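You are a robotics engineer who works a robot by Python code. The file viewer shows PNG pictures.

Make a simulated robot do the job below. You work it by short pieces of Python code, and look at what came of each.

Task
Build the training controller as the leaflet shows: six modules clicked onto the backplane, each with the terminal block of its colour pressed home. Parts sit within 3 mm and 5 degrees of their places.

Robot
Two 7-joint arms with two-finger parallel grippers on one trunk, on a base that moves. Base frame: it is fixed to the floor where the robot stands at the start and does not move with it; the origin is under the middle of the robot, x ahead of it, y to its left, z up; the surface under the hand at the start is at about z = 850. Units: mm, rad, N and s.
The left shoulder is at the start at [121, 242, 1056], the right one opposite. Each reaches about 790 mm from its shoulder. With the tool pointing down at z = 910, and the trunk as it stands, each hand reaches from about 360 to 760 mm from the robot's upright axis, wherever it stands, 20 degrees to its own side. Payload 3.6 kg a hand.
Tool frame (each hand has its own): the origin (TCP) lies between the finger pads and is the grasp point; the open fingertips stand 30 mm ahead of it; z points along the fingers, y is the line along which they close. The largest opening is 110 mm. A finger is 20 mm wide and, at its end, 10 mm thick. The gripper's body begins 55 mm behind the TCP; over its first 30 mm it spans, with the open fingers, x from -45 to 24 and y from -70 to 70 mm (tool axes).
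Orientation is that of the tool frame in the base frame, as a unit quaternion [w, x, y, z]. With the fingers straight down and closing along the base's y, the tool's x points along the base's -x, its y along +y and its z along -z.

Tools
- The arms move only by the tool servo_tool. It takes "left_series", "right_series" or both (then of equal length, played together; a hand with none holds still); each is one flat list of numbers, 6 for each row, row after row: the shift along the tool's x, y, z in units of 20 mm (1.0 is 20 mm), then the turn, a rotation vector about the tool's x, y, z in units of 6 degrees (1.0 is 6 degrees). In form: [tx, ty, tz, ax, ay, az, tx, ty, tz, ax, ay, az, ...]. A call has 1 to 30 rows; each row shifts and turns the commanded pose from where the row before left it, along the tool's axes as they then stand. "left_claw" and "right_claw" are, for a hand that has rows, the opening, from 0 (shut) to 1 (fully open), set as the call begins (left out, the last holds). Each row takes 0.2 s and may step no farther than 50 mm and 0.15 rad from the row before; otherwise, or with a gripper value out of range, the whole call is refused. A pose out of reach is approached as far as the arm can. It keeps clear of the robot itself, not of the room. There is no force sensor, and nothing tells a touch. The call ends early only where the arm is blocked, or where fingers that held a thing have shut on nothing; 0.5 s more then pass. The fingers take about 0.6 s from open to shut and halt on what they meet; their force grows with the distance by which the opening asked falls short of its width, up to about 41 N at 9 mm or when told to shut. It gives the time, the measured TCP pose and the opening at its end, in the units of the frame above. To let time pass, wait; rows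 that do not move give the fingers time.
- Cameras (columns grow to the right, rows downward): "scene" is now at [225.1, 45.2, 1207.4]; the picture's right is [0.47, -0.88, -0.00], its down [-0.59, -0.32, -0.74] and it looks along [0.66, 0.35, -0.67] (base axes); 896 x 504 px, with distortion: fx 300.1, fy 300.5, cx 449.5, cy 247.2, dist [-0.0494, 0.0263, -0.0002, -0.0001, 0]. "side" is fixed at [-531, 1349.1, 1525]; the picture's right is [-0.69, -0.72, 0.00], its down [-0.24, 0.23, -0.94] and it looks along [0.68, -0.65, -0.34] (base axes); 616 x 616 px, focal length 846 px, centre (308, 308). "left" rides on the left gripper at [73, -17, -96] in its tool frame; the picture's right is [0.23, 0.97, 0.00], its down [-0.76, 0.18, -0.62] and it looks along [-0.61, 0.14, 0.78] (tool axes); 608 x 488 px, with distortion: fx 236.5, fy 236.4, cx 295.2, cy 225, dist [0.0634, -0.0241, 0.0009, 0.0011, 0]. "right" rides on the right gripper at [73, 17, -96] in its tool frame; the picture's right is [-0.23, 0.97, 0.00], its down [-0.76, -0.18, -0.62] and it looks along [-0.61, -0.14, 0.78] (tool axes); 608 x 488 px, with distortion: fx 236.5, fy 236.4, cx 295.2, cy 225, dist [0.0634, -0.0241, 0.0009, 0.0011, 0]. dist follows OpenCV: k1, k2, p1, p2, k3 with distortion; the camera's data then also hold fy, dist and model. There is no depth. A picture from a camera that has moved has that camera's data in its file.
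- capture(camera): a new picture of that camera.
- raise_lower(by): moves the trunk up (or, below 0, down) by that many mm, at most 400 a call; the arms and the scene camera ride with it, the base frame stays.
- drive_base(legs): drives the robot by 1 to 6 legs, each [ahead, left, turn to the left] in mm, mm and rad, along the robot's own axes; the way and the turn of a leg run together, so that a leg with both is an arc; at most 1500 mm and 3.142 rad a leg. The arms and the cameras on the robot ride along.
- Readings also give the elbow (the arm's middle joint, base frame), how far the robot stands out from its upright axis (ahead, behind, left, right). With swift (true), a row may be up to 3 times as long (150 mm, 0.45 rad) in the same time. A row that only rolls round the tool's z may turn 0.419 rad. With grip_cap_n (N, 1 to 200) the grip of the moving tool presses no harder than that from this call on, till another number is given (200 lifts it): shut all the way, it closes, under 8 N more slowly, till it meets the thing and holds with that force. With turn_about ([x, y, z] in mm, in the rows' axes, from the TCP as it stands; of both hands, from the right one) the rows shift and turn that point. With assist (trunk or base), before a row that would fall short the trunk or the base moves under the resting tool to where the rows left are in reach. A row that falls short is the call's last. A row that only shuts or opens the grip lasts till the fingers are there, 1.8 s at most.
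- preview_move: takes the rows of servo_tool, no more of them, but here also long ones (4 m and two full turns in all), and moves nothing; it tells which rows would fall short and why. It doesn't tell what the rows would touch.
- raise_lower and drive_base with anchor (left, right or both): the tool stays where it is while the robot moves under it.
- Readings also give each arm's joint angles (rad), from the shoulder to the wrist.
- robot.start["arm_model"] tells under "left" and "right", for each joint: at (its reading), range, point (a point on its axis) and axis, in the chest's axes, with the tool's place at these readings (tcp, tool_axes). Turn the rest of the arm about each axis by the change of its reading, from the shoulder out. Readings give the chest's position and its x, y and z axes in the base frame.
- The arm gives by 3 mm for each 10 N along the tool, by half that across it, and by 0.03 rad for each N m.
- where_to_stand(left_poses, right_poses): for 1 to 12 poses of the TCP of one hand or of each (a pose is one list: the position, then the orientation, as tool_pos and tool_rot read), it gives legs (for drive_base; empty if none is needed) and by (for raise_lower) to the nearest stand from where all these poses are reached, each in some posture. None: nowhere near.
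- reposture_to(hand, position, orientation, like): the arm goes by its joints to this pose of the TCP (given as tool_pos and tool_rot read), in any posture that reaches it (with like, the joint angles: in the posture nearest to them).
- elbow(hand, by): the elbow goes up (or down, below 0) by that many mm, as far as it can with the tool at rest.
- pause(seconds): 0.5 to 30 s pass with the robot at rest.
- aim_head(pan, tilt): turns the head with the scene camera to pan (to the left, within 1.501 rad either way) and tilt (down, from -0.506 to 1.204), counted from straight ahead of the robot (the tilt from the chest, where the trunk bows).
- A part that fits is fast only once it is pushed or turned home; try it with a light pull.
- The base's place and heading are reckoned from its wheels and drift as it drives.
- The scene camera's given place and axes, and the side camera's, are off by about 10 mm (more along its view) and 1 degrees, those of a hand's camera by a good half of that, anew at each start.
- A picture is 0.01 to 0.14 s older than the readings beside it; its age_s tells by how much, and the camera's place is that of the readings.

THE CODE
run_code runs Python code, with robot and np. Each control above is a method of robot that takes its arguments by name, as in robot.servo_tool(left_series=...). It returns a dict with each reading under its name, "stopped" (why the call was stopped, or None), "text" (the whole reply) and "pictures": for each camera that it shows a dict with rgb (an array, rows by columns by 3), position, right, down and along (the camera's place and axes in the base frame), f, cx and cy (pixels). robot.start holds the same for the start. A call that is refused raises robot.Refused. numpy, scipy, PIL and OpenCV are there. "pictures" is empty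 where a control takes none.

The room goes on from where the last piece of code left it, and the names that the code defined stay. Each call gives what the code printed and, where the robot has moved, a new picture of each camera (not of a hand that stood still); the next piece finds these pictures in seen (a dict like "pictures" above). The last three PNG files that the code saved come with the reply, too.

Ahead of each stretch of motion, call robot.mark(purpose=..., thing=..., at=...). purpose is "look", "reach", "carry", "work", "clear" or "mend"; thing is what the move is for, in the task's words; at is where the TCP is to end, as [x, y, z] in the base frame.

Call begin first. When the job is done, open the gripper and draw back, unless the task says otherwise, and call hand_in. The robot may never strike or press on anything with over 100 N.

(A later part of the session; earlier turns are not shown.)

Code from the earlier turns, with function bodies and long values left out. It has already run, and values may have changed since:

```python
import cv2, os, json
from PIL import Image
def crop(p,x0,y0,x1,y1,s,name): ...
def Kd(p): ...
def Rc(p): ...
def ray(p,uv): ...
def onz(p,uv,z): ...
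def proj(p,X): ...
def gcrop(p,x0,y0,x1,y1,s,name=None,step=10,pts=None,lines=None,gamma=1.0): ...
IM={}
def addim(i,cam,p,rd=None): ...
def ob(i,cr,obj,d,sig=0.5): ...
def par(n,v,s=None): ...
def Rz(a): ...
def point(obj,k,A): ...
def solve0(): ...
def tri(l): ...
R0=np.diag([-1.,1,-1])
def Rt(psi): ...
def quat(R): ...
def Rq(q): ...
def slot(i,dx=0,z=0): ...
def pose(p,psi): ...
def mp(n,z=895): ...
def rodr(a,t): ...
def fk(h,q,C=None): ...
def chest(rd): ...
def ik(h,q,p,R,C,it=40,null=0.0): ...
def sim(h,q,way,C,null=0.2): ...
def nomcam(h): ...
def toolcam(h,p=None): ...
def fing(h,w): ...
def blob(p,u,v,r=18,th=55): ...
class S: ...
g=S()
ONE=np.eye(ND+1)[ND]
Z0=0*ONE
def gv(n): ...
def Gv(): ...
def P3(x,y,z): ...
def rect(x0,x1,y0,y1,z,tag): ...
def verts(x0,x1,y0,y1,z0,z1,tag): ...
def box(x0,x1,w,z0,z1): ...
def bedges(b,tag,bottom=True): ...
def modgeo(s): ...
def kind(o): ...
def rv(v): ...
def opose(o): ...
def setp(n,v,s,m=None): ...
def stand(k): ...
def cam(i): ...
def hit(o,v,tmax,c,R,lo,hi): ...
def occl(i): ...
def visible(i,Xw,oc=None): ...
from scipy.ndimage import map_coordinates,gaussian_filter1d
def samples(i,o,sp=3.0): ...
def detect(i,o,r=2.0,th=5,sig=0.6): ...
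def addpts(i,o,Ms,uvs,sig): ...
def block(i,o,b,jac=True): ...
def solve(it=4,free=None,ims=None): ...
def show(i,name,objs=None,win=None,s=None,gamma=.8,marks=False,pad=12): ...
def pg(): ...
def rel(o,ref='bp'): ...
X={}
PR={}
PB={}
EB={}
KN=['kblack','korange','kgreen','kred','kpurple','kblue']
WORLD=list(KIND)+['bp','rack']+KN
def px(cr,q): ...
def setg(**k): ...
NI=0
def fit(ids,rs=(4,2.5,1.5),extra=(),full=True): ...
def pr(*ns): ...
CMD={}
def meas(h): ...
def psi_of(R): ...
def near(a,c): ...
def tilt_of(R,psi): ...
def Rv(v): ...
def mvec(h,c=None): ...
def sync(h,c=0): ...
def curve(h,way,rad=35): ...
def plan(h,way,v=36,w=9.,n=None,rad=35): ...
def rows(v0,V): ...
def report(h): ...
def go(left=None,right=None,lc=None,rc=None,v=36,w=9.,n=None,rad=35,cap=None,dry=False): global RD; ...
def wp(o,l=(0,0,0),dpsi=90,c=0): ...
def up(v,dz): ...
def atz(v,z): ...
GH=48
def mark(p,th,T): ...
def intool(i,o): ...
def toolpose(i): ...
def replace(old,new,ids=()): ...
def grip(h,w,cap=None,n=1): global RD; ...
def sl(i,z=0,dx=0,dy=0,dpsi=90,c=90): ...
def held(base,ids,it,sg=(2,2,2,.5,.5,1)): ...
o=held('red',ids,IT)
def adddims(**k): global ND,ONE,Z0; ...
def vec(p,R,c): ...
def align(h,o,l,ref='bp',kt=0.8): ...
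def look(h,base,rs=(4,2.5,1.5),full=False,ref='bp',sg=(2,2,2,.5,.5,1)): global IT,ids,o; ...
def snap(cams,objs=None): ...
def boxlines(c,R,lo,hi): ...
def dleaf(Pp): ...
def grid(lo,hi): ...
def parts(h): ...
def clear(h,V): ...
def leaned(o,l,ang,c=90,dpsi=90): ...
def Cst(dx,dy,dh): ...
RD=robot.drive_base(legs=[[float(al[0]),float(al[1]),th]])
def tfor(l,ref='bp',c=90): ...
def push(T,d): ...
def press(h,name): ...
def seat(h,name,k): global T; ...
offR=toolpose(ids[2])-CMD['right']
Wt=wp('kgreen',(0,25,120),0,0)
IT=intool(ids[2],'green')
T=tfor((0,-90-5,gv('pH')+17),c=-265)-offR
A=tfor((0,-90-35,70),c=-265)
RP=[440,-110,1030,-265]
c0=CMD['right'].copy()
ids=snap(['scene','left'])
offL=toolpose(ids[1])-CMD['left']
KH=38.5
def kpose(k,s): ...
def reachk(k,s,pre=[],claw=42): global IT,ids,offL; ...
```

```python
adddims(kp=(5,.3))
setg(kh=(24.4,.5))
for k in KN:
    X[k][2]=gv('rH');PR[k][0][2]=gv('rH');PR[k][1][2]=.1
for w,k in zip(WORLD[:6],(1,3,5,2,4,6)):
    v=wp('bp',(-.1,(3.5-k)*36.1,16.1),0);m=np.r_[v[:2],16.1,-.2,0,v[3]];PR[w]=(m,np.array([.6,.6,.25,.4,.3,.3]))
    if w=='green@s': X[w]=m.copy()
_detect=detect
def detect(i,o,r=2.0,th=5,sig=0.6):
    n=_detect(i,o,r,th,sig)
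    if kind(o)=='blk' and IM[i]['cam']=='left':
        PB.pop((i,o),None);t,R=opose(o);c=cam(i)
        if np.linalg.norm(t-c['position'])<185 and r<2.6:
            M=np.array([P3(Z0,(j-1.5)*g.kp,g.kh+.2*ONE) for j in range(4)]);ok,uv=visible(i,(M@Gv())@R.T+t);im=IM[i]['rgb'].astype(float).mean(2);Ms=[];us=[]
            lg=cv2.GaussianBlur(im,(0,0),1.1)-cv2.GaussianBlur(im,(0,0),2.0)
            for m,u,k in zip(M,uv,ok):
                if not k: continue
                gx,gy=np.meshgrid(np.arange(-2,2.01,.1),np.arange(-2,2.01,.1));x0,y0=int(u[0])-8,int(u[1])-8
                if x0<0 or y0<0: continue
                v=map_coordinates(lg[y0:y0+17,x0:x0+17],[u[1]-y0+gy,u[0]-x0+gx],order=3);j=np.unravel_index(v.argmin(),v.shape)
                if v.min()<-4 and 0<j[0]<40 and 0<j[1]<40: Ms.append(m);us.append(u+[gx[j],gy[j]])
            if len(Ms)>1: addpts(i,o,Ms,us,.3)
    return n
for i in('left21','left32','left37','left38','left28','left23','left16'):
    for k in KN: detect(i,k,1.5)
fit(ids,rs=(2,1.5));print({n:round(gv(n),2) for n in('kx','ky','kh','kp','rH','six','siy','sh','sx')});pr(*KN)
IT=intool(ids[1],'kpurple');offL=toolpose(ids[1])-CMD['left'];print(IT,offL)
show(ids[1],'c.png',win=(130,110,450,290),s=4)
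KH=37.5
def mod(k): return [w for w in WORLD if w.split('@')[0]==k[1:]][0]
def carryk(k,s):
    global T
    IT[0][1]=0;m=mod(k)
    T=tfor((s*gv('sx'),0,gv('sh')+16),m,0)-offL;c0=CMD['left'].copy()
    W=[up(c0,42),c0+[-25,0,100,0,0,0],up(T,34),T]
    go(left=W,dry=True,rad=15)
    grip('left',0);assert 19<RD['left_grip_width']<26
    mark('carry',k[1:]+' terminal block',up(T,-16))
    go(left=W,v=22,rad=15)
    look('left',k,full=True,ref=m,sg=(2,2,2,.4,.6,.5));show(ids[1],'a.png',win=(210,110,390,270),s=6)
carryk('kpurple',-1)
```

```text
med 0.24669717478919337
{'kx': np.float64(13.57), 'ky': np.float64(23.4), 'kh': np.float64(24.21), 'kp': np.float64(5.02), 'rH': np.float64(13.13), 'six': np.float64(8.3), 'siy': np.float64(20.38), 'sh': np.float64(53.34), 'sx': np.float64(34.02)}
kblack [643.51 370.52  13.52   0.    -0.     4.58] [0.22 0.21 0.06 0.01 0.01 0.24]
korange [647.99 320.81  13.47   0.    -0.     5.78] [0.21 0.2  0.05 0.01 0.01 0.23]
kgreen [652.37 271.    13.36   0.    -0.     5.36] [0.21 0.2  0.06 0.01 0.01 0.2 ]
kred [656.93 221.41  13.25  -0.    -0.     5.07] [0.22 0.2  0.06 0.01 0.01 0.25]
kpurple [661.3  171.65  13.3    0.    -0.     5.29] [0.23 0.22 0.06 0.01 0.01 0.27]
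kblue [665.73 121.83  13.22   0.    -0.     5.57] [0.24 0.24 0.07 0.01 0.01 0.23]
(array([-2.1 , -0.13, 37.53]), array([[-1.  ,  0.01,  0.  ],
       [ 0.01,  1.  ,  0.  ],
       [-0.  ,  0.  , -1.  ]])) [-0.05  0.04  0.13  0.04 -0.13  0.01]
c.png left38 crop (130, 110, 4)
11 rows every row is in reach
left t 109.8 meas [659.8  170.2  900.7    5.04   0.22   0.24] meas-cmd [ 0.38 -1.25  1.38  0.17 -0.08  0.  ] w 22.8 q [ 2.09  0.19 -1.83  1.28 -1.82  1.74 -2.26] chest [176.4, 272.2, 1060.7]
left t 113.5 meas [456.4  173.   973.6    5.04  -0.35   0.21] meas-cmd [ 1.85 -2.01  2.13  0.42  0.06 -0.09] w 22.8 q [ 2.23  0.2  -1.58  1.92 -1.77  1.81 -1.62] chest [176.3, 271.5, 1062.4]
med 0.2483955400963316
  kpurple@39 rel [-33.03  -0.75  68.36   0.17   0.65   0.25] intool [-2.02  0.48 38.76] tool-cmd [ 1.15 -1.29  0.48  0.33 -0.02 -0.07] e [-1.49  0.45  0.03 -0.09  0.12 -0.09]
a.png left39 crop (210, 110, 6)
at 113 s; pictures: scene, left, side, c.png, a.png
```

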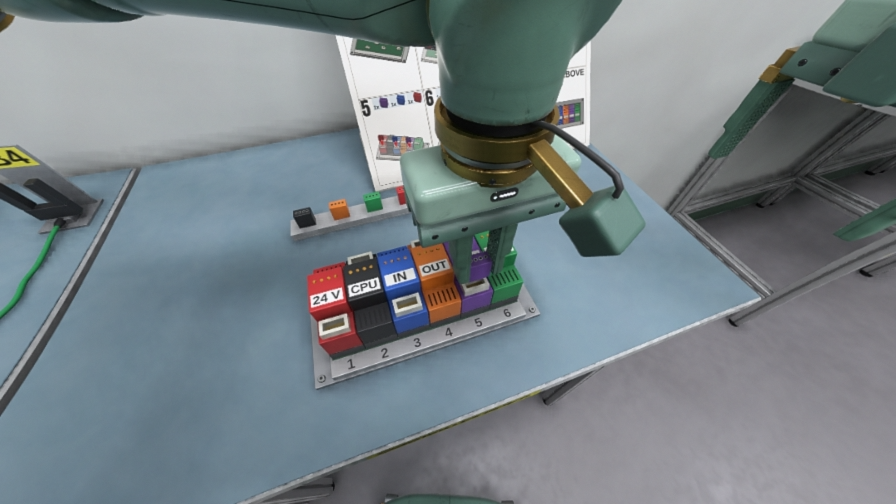

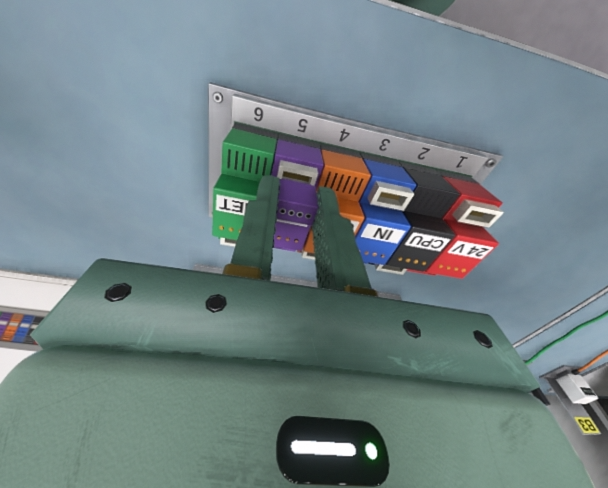

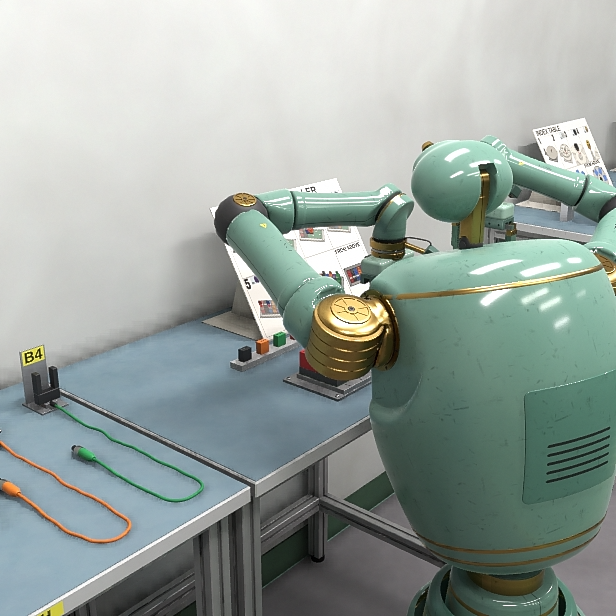

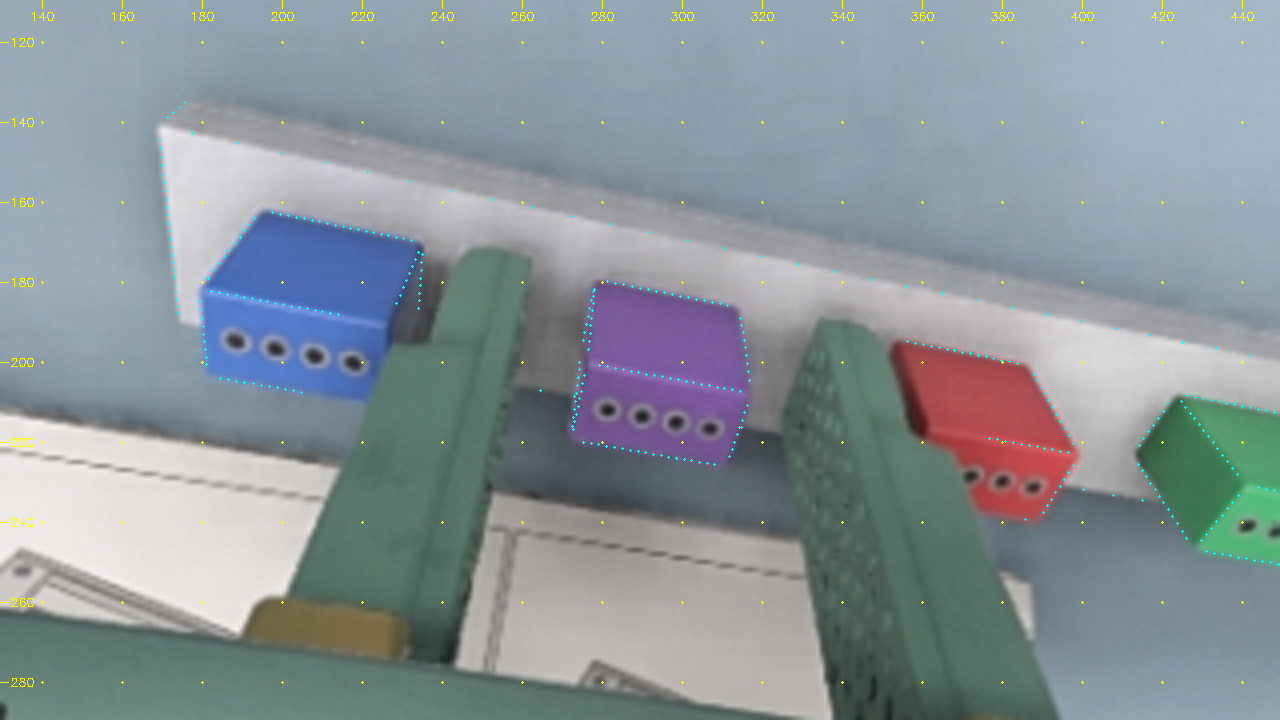

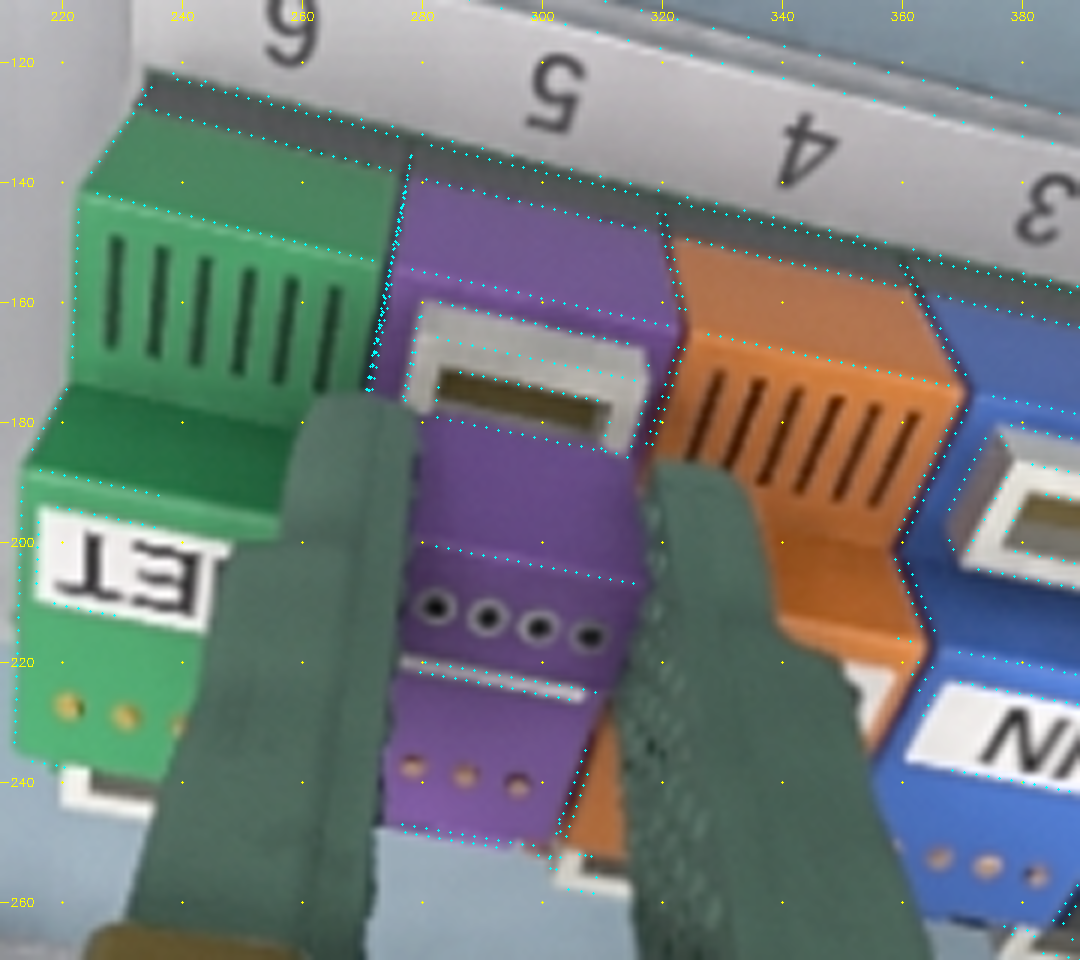

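```python
def fitk(k,ids,it,sz=.3):
    global o,IT
    o=held(k,ids,it,(2,2,2,.4,.5,.5));fit(ids,rs=(3.5,2,1.5),extra=[o],full=False)
    o=held(k,ids,it,(1.,.5,sz,.2,.4,.3));fit(ids,rs=(1.5,1.3),extra=[o],full=False);IT=intool(ids[1],o)
    print(' ',o,'rel',rel(o,mod(k)),'intool',IT[0],'tool-cmd',toolpose(ids[1])-CMD['left'],'e',X['e_'+ids[1]][:3])
def lookk(k,sz=.3):
    global ids
    ids=snap(['scene','left']);fitk(k,ids,IT0,sz)
IT0=intool('left38','kpurple');IT0[0][1]=.25;IT0=(IT0[0],R0.copy())
print(PB[('left38','kpurple')][1][::2].ravel(),PB[('left39',o)][1][::2].ravel())
fitk('kpurple',ids,IT0);IT0=IT
for w in WORLD[:6]: print(w,rel(w))
def enter(k,s):
    global T
    T=align('left',o,(s*gv('sx'),0,gv('sh')),mod(k),kt=.7)
    go(left=[up(T,12.5),up(T,3.5)],v=3,rad=1.5)
    lookk(k)
enter('kpurple',-1);show(ids[1],'a.png',win=(210,110,390,270),s=6)
```

```text
[281.46 211.98 290.03 213.64 298.61 215.17 307.   216.69] [282.17 210.77 290.99 212.55 299.43 214.21 307.97 215.76]
  kpurple@39 rel [-33.8   -0.96  69.58   0.19   0.44  -0.08] intool [-1.24  0.28 37.55] tool-cmd [ 1.15 -1.3   0.48  0.33 -0.02 -0.07] e [-1.48  0.44  0.03]
red@9 [-0.41 90.24 16.06 -0.11  0.44  0.23]
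blue@19 [-0.21 17.92 16.11 -0.23  0.27  0.  ]
purple@31 [  0.   -54.26  16.03  -0.56   0.15  -0.04]
black@14 [-0.58 53.58 16.35 -0.19  0.39  0.42]
orange@26 [ -0.19 -18.    16.12  -0.03   0.17   0.2 ]
green@s [ -0.52 -89.42  16.37   0.51   0.38  -0.56]
left t 115.2 meas [454.3  172.9  960.3    5.04  -0.79  -0.26] meas-cmd [ 0.28 -2.95  1.57  0.33 -0.28 -0.25] w 22.8 q [ 2.21  0.2  -1.59  1.95 -1.8   1.78 -1.59] chest [176.5, 271.2, 1062.3]
  kpurple@40 rel [-34.52   0.49  57.13  -0.3    0.07  -0.16] intool [-1.3   0.3  37.63] tool-cmd [ 0.45 -0.62  0.83  0.2  -0.36 -0.21] e [-1.91 -0.15 -1.08]
a.png left40 crop (210, 110, 6)
at 115 s; pictures: scene, left, side, a.png
```

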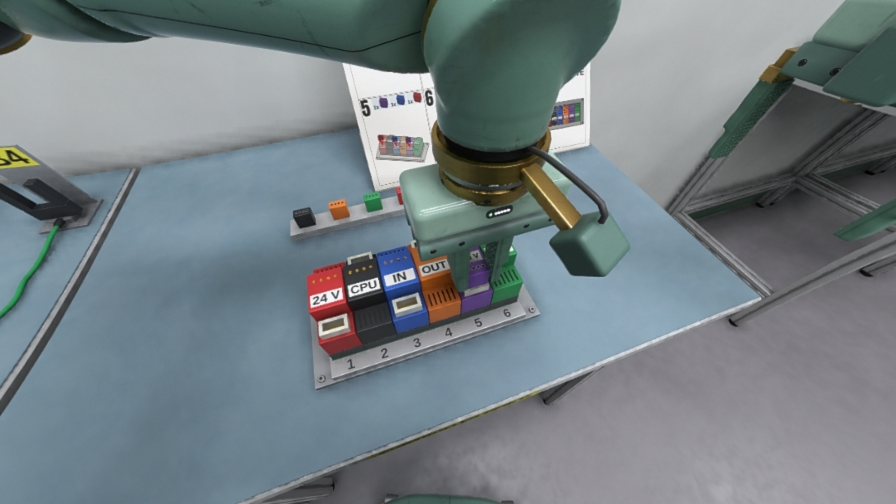

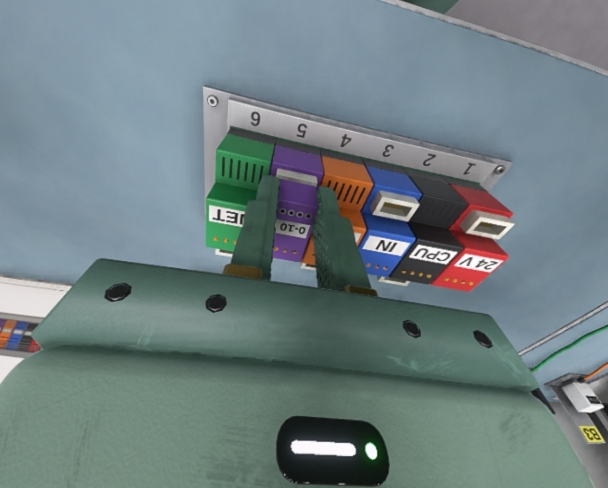

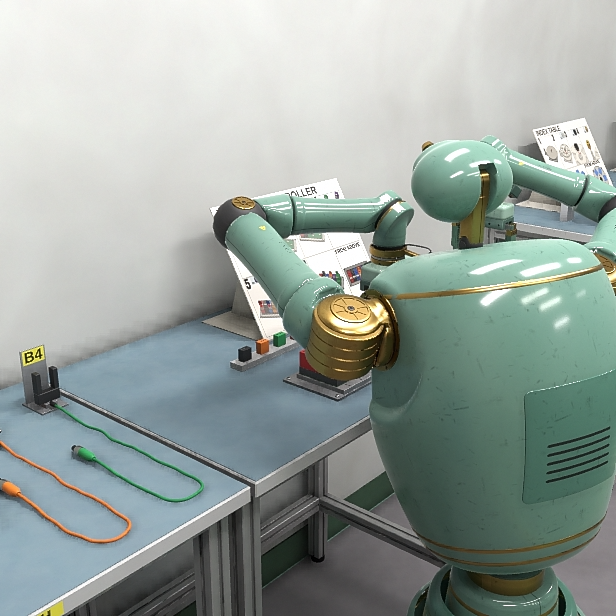

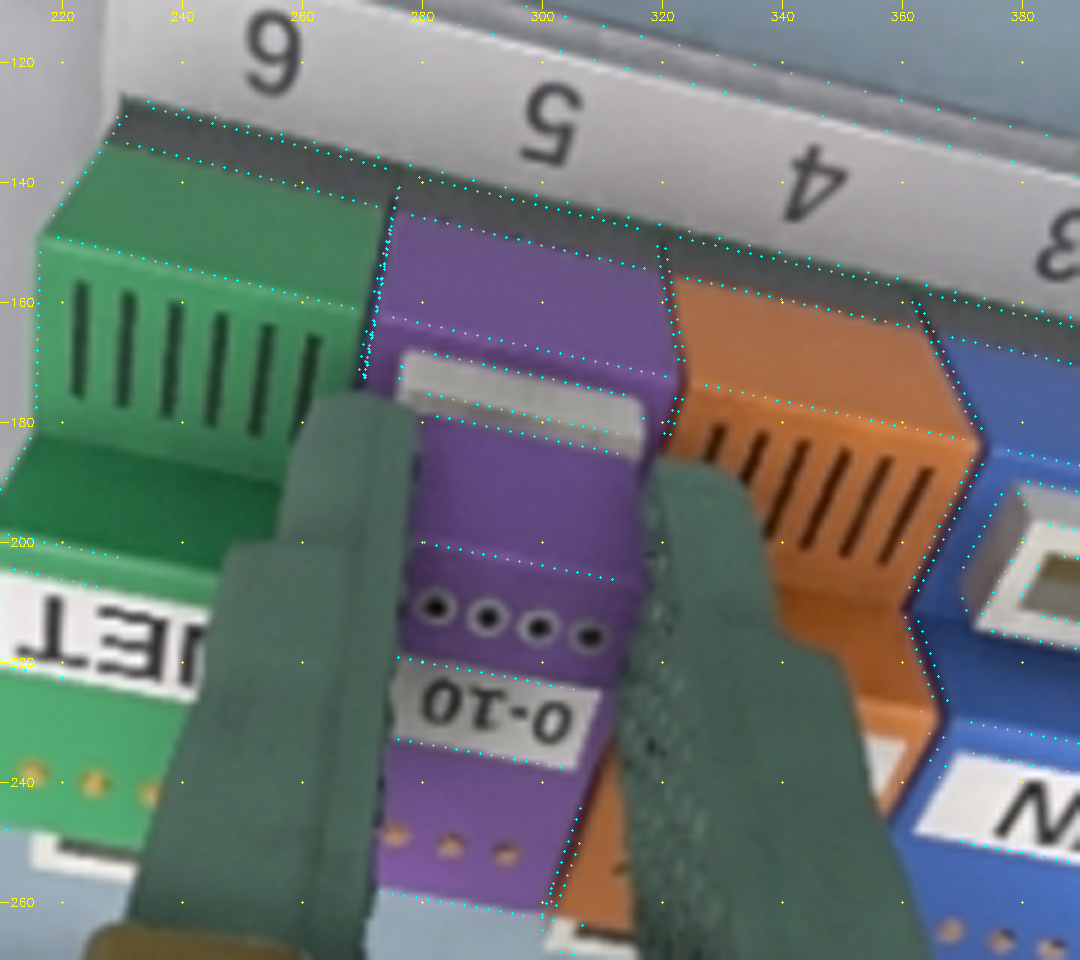

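```python
def pressk(k,s,d=6.5):
    global T
    r=rel(o,mod(k));T[:3]+=opose('bp')[1]@np.clip([.6*(s*gv('sx')-r[0]),-.6*r[1],0],-.5,.5)
    mark('work',k[1:]+' terminal block',T)
    go(left=[up(T,-d)],v=3.2)
    lookk(k);z=rel(o,mod(k))[2];z0=toolpose(ids[1])[2]
    assert z<gv('sh')+1.3
    go(left=[up(T,2.0)],v=4)
    lookk(k);print('rise under pull',rel(o,mod(k))[2]-z,toolpose(ids[1])[2]-z0)
    show(ids[1],'a.png',win=(210,110,390,270),s=6)
pressk('kpurple',-1)
```

```text
left t 116.3 meas [454.6  173.4  956.4    4.93  -0.45  -0.13] meas-cmd [ 0.25 -2.19  7.67  0.22  0.06 -0.12] w 22.8 q [ 2.2   0.2  -1.6   1.94 -1.8   1.78 -1.59] chest [175.7, 271.8, 1062.1]
  kpurple@41 rel [-31.83  -0.14  54.32   0.17   0.64  -0.56] intool [-0.76  0.2  36.94] tool-cmd [ 3.49 -0.87  7.34 -0.18  0.02 -0.07] e [ 0.53  1.6  -2.04]
left t 117.5 meas [454.7  173.9  958.3    4.93  -0.69  -0.03] meas-cmd [ 0.35 -1.69  1.07  0.22 -0.17 -0.02] w 22.8 q [ 2.21  0.2  -1.59  1.95 -1.79  1.78 -1.59] chest [176.0, 271.7, 1062.9]
  kpurple@42 rel [-34.94   0.5   56.    -0.03   0.49  -0.21] intool [-1.16  0.25 37.39] tool-cmd [-0.06 -0.47  0.97  0.14 -0.14 -0.06] e [-0.66  0.43  0.57]
rise under pull 1.6815334575948029 2.1338149956038706
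a.png left42 crop (210, 110, 6)
at 117 s; pictures: scene, side, a.png
```

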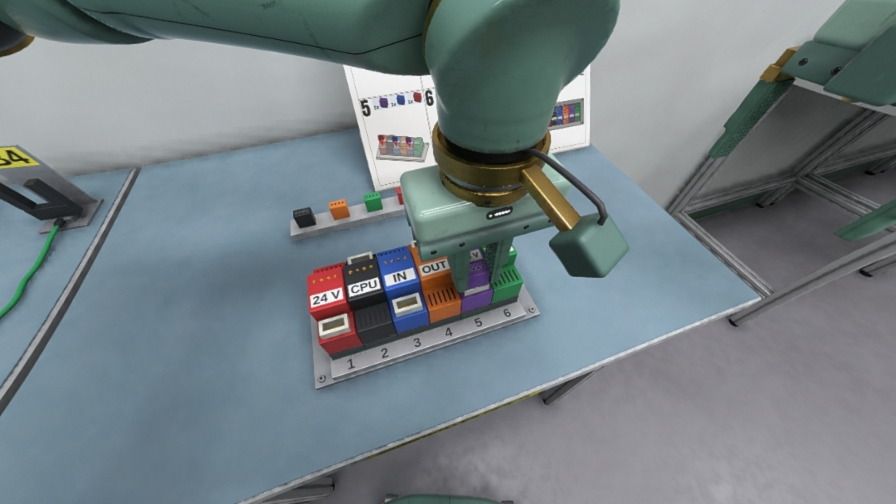

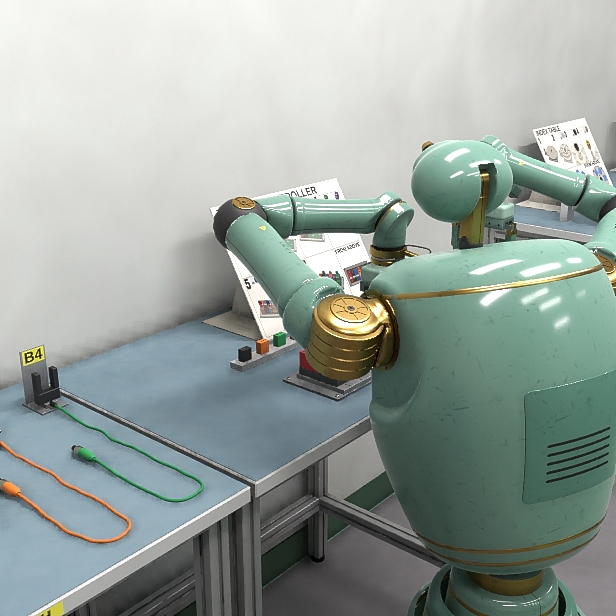

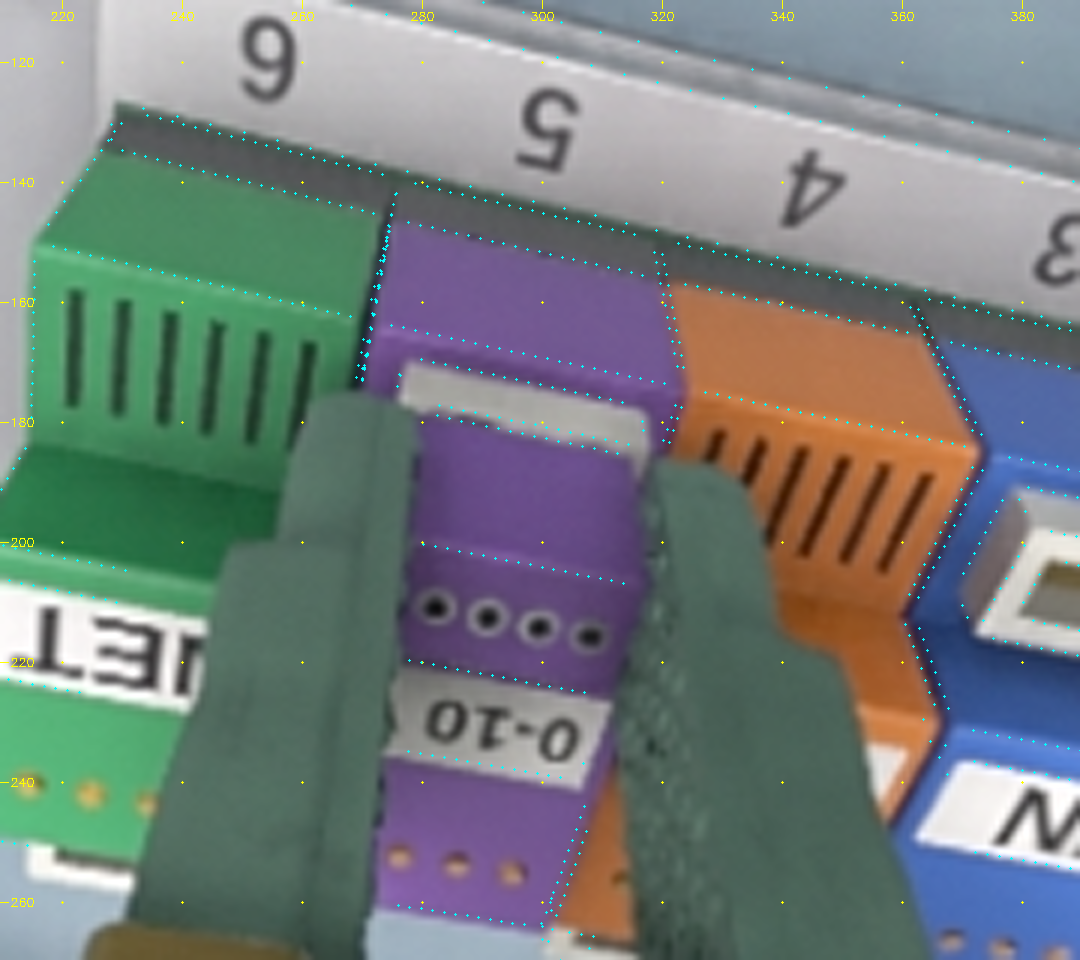

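```python
def refit(i,exclude=(),init=None):
    # search the camera's offset from several starts, keep the best
    best=None;e='e_'+i;objs=[w for w in IM[i]['objs'] if w not in exclude]
    for w in exclude: EB.pop((i,w),None);PB.pop((i,w),None)
    for d in([0,0,0],[-2,0,0],[2,0,0],[0,2,0],[0,-2,0]):
        X[e]=np.r_[d,0,0,0.].astype(float)
        for r_ in(3,2,1.5,1.2):
            for w in objs: detect(i,w,r_)
            solve(3,free=[e],ims=[i])
        sc=sum(np.exp(-block(i,w,EB[(i,w)],0)**2/.5).sum() for w in objs if (i,w) in EB)
        if best is None or sc>best[0]: best=(sc,X[e].copy())
    X[e]=best[1]
    for w in objs: detect(i,w,1.2)
    return best[0]
out=[]
for n in(40,41,42):
    i='left%d'%n;kb='kpurple@%d'%n;m='purple@t%d'%n
    setp(m,X['purple@31'],(2,2,3,2,2,1))
    for j in(i,'scene%d'%n):
        EB.pop((j,'purple@31'),None);IM[j]['objs']=[m if w=='purple@31' else w for w in IM[j]['objs']]
    print(n,refit(i,[m,kb]),toolpose(i))
    for r_ in(4,3,2,1.5,1.2):
        detect(i,m,r_);detect('scene%d'%n,m,min(r_,2));solve(3,free=[m],ims=[i,'scene%d'%n])
    print(rel(m))
    out.append(gcrop(IM[i],230,130,370,280,5,step=20))
Image.fromarray(np.hstack(out)).save('a.png')
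Image.fromarray(np.hstack([gcrop(IM['scene%d'%n],430,240,530,335,7,step=20) for n in(40,41,42)])).save('b.png')
```

```text
40 682.8723177544769 [454.56 175.14 959.47   4.94  -0.83  -0.19]
[ -0.95 -54.42  15.1   -0.65   1.61  -0.05]
41 681.4825694434071 [455.18 174.45 955.93   4.94  -0.48   0.03]
[ -1.13 -54.01  15.06  -0.21   1.91   0.2 ]
42 659.4796713289276 [454.37 175.23 958.23   4.86  -0.7   -0.04]
[ -1.75 -53.98  17.67  -0.91   1.67   0.18]
at 117 s; pictures: none, as the robot has not moved
```

```python
Image.fromarray(np.hstack([gcrop(IM['left%d'%n],240,130,360,280,4,step=20) for n in(40,41,42)])).save('a.png')
Image.fromarray(np.hstack([gcrop(IM['scene%d'%n],440,255,520,335,6,step=20) for n in(40,41,42)])).save('b.png')
```

```text
at 117 s; pictures: a.png, b.png
```

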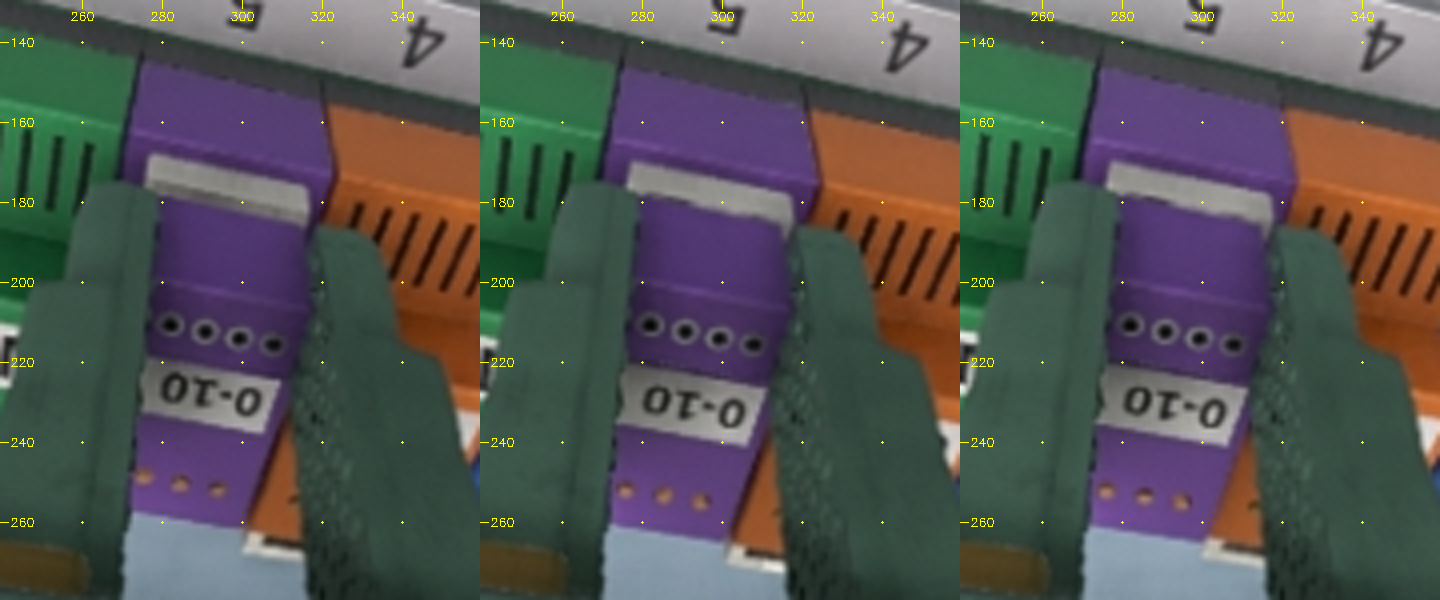

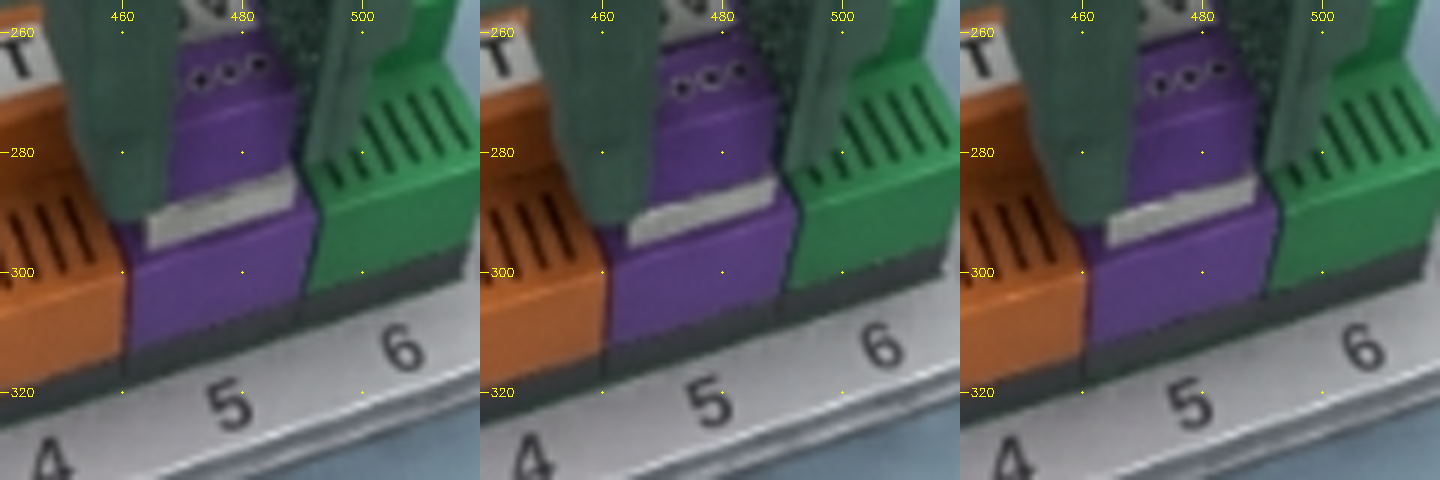

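```python
WORLD[WORLD.index('purple@31')]='purple@t42'
offL=np.array([-.3,-.4,1.3,0,0,0])
G_=np.r_[sl(5,GH+.4,0,-.2),0,0]-offL
mark('mend','purple module',G_)
grip('left',44)
c0=CMD['left'].copy()
go(left=[up(c0,40)],v=20)
go(left=[atz(G_,1003),G_],v=20,rad=10,lc=110)
ids=snap(['scene','left'])
m='purple@%d'%NI;setp(m,X['purple@31'],(2,2,3,2,2,1));replace('purple@t42',m,ids)
kb='kpurple@%d'%NI;v=wp(m,(-34,0,gv('sh')),0);setp(kb,np.r_[v[:2],v[2]-gv('zt'),0,0,v[3]],(2,2,3,1,1,1));replace('kpurple@42',kb,ids)
print(refit(ids[1],[m,kb]));fit(ids,rs=(3,2,1.5,1.2),extra=[m,kb],full=False)
print(rel(m),rel(kb,m),intool(ids[1],m)[0],toolpose(ids[1])-CMD['left'])
show(ids[1],'a.png',win=(180,0,490,300),s=4)
```

```text
left t 118.0 meas [453.7  174.2  959.4    4.93  -0.69  -0.03] meas-cmd [-0.65 -1.39  2.17  0.22 -0.17 -0.02] w 43.8 q [ 2.21  0.2  -1.59  1.95 -1.79  1.78 -1.59] chest [176.0, 271.7, 1062.9]
left t 119.3 meas [454.4  175.8  998.7    4.93  -0.69  -0.03] meas-cmd [ 0.05  0.21  1.47  0.22 -0.17 -0.02] w 43.8 q [ 2.29  0.2  -1.55  1.9  -1.73  1.85 -1.66] chest [176.1, 271.7, 1062.9]
left t 123.1 meas [489.6  178.9  913.3   94.94  -0.08   0.08] meas-cmd [-0.92  1.41  1.58 -0.11 -0.08  0.08] w 109.6 q [ 2.05  0.24 -1.62  1.91 -1.96  1.82 -0.12] chest [175.9, 271.8, 1063.2]
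500.42389179557364
[ -0.6  -53.32  17.8    1.07   0.23  -0.4 ] [-34.3    0.04  53.2   -2.24  -0.75  -0.57] [ 1.15  1.14 45.98] [ 0.14  1.91  0.75 -0.2  -0.31  0.1 ]
a.png left43 crop (180, 0, 4)
at 123 s; pictures: scene, left, side, a.png
```

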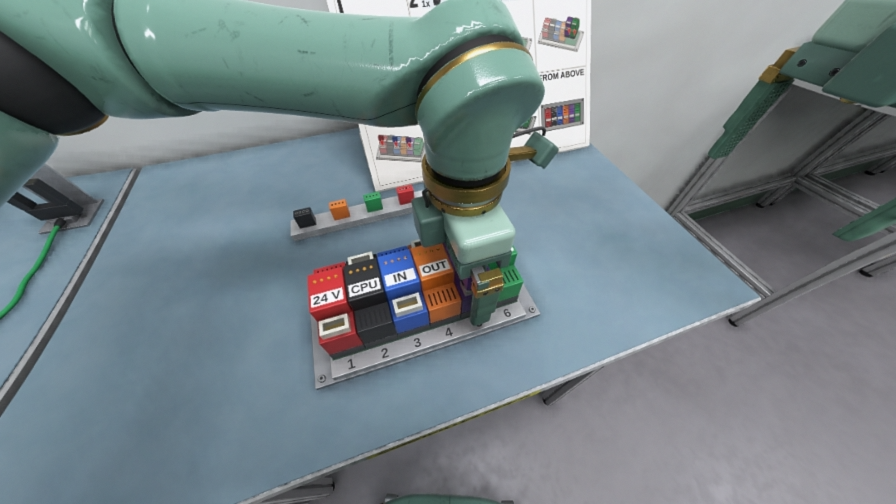

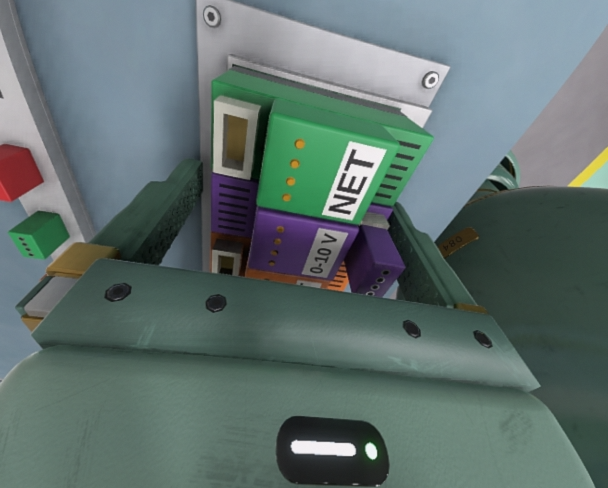

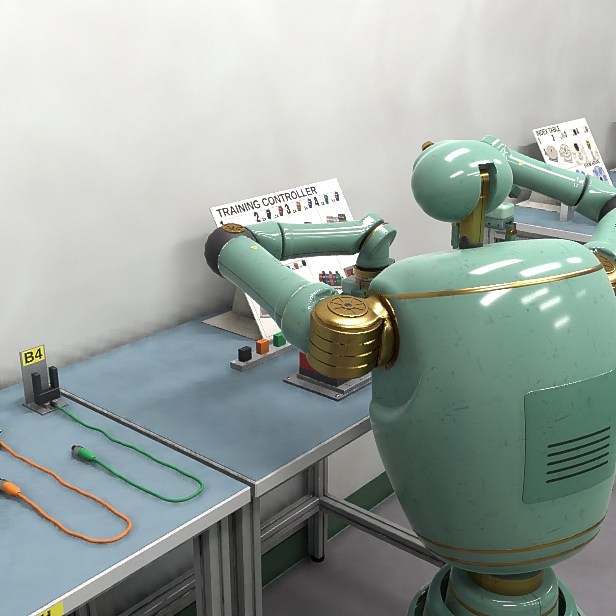

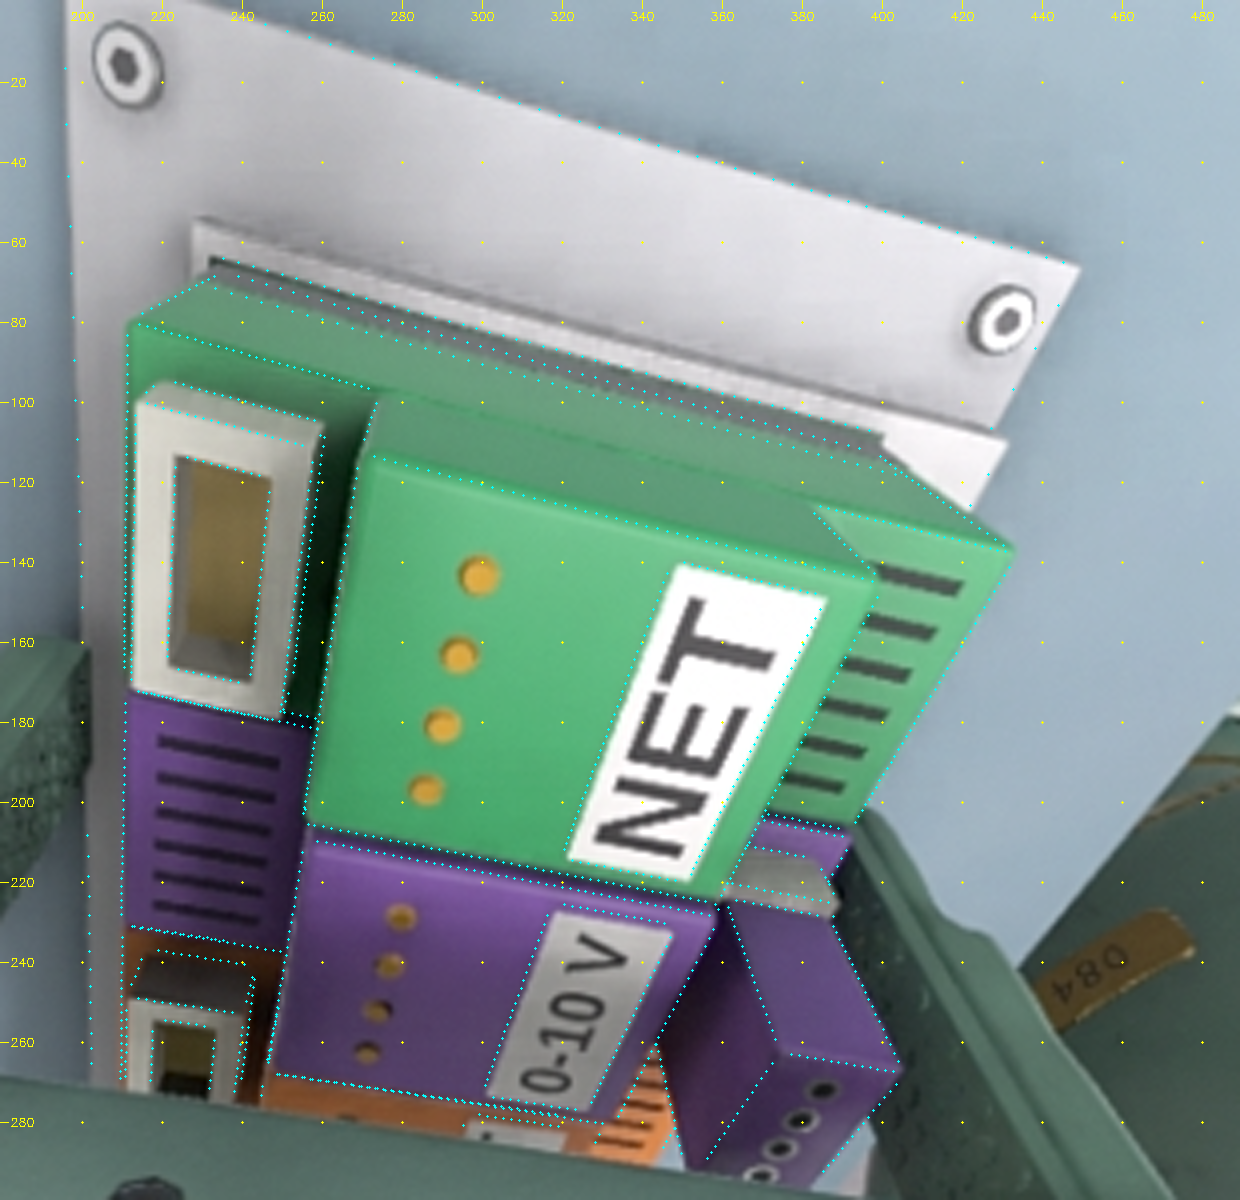

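```python
IT=intool(ids[1],m);IT[0][1]=.25
c0=CMD['left'].copy();c0[:3]+=Rv(c0)@[0,.7,0]
go(left=[c0],lc=0,n=3);assert 84<RD['left_grip_width']<92
T=up(c0,-1.7)
go(left=[up(T,12.5)],v=4)
def lookm():
    global ids,m,kb,IT
    ids=snap(['scene','left']);m=held('purple',ids,IT);old=kb
    kb='kpurple@%d'%NI;v=wp(m,(-34,0,gv('sh')),0);setp(kb,np.r_[v[:2],v[2]-gv('zt'),-1,0,v[3]],(2,2,3,1,1,1));replace(old,kb,ids)
    refit(ids[1],[m,kb]);m=held('purple',ids,IT);v=wp(m,(-34,0,gv('sh')),0);setp(kb,np.r_[v[:2],v[2]-gv('zt'),-1,0,v[3]],(2,2,3,1,1,1))
    fit(ids,rs=(2.5,1.5,1.2),extra=[m,kb],full=False);IT=intool(ids[1],m)
    print(rel(m),rel(kb,m),IT[0],toolpose(ids[1])-CMD['left'])
lookm();show(ids[1],'a.png',win=(180,0,490,300),s=3)
```

```text
left t 124.2 meas [489.9  177.7  912.4   94.94   0.     0.  ] meas-cmd [ 0.08  0.27  0.68 -0.11  0.    0.  ] w 89.3 q [ 2.06  0.24 -1.62  1.9  -1.96  1.82 -0.12] chest [175.7, 272.2, 1063.2]
left t 125.3 meas [489.3  177.1  922.    94.87   0.     0.  ] meas-cmd [-0.52 -0.33 -0.52 -0.19  0.    0.  ] w 89.3 q [ 2.07  0.24 -1.61  1.9  -1.94  1.84 -0.13] chest [176.0, 272.0, 1063.2]
[ -0.61 -53.29  26.28   1.58   0.3   -0.09] [-34.1   -0.12  53.64  -2.69  -0.91  -0.54] [ 0.74  0.32 46.82] [ 0.07  1.31 -0.73 -0.16 -0.04  0.13]
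a.png left44 crop (180, 0, 3)
at 125 s; pictures: scene, left, side, a.png
```

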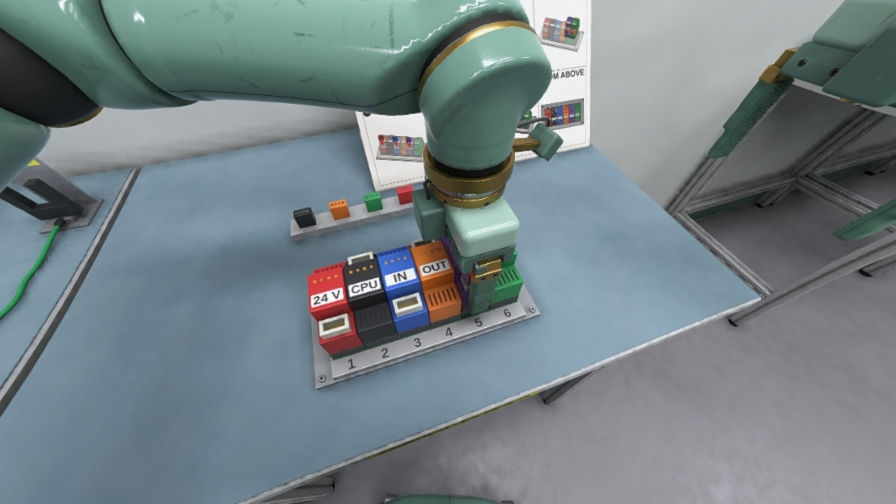

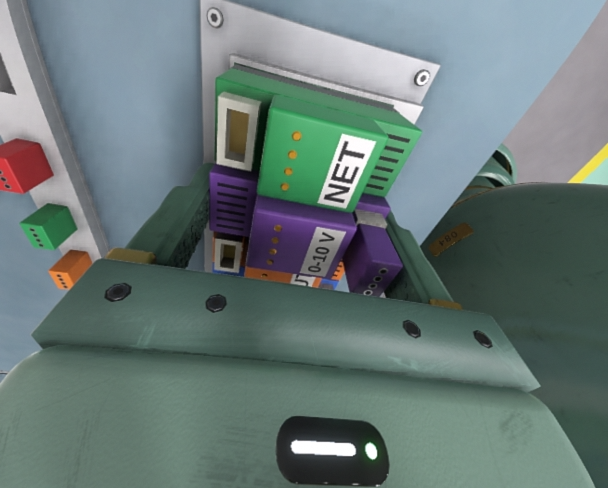

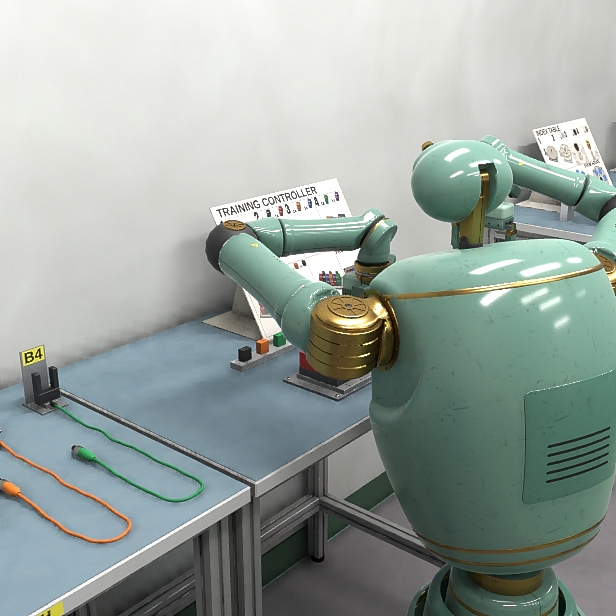

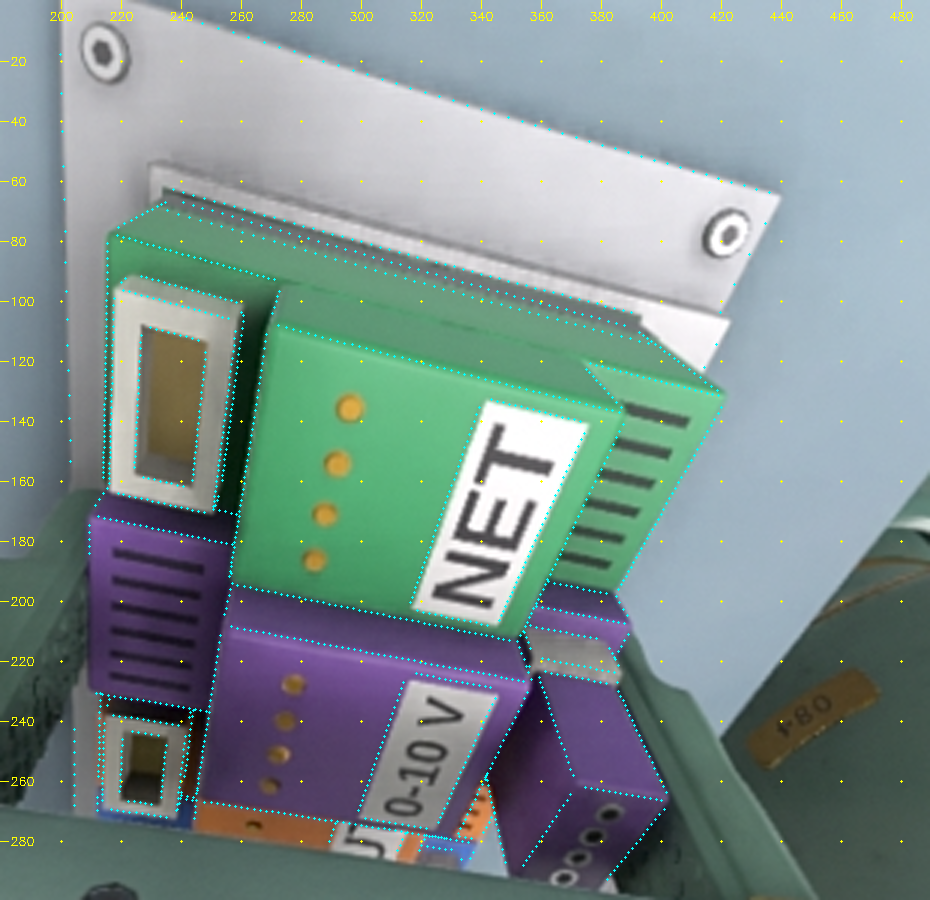

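```python
T=up(CMD['left'],-(26.3-16.1)-1.2);T[0]+=.4
mark('work','purple module',T)
go(left=[up(T,3)],v=3)
lookm();assert rel(m)[2]<22
go(left=[up(T,-8)],v=3.5)
lookm();i0=ids[1]
go(left=[up(T,1.8)],v=4)
lookm()
def shift(i,j,win):
    x0,y0,x1,y1=win;a,b=[cv2.cvtColor(IM[k]['rgb'],cv2.COLOR_RGB2GRAY)[y0:y1,x0:x1].astype(np.float32) for k in(i,j)]
    _,W=cv2.findTransformECC(a,b,np.eye(2,3,dtype=np.float32),cv2.MOTION_AFFINE,(3,100,1e-6),None,3)
    c=np.array([(x1-x0)/2,(y1-y0)/2]);return 'scale %%: %.2f'%((np.sqrt(np.linalg.det(W[:,:2]))-1)*100),W[:,:2]@c+W[:,2]-c
print(shift(i0,ids[1],(215,90,400,200)))
show(ids[1],'a.png',win=(180,0,490,300),s=3)
```

```text
left t 126.4 meas [491.2  176.6  915.4   94.94   0.     0.  ] meas-cmd [ 0.98 -0.83  1.28 -0.11  0.    0.  ] w 89.3 q [ 2.06  0.24 -1.62  1.9  -1.95  1.82 -0.12] chest [175.9, 272.2, 1063.2]
[ -0.3  -53.86  19.55   1.27   0.24  -0.54] [-34.19  -0.05  53.42  -2.42  -0.78  -0.04] [ 1.38  0.12 46.59] [-0.15  1.39  0.7  -0.11 -0.04  0.23]
left t 127.6 meas [490.2  177.8  911.9   95.19  -0.17   0.15] meas-cmd [-0.02  0.37  8.78  0.13 -0.17  0.15] w 89.3 q [ 2.05  0.24 -1.62  1.9  -1.96  1.82 -0.12] chest [175.9, 272.8, 1061.9]
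[ -0.26 -53.18  16.29   0.9    0.2   -0.22] [-34.12  -0.25  53.64  -2.24  -0.87  -0.54] [ 1.13  0.13 46.79] [-0.16  1.97  8.65 -0.07 -0.23  0.2 ]
left t 128.8 meas [490.2  177.8  911.9   95.19  -0.01   0.16] meas-cmd [-0.02  0.37 -1.02  0.13 -0.01  0.16] w 89.3 q [ 2.05  0.24 -1.62  1.91 -1.96  1.82 -0.11] chest [176.0, 271.8, 1061.9]
[ -0.25 -53.21  16.28   0.87   0.22  -0.22] [-34.12  -0.23  53.65  -2.19  -0.84  -0.39] [ 1.16  0.12 46.8 ] [-0.12  1.98 -1.16 -0.08 -0.24  0.24]
('scale %: 0.00', array([0.11, 0.01]))
a.png left47 crop (180, 0, 3)
at 129 s; pictures: scene, left, side, a.png
```

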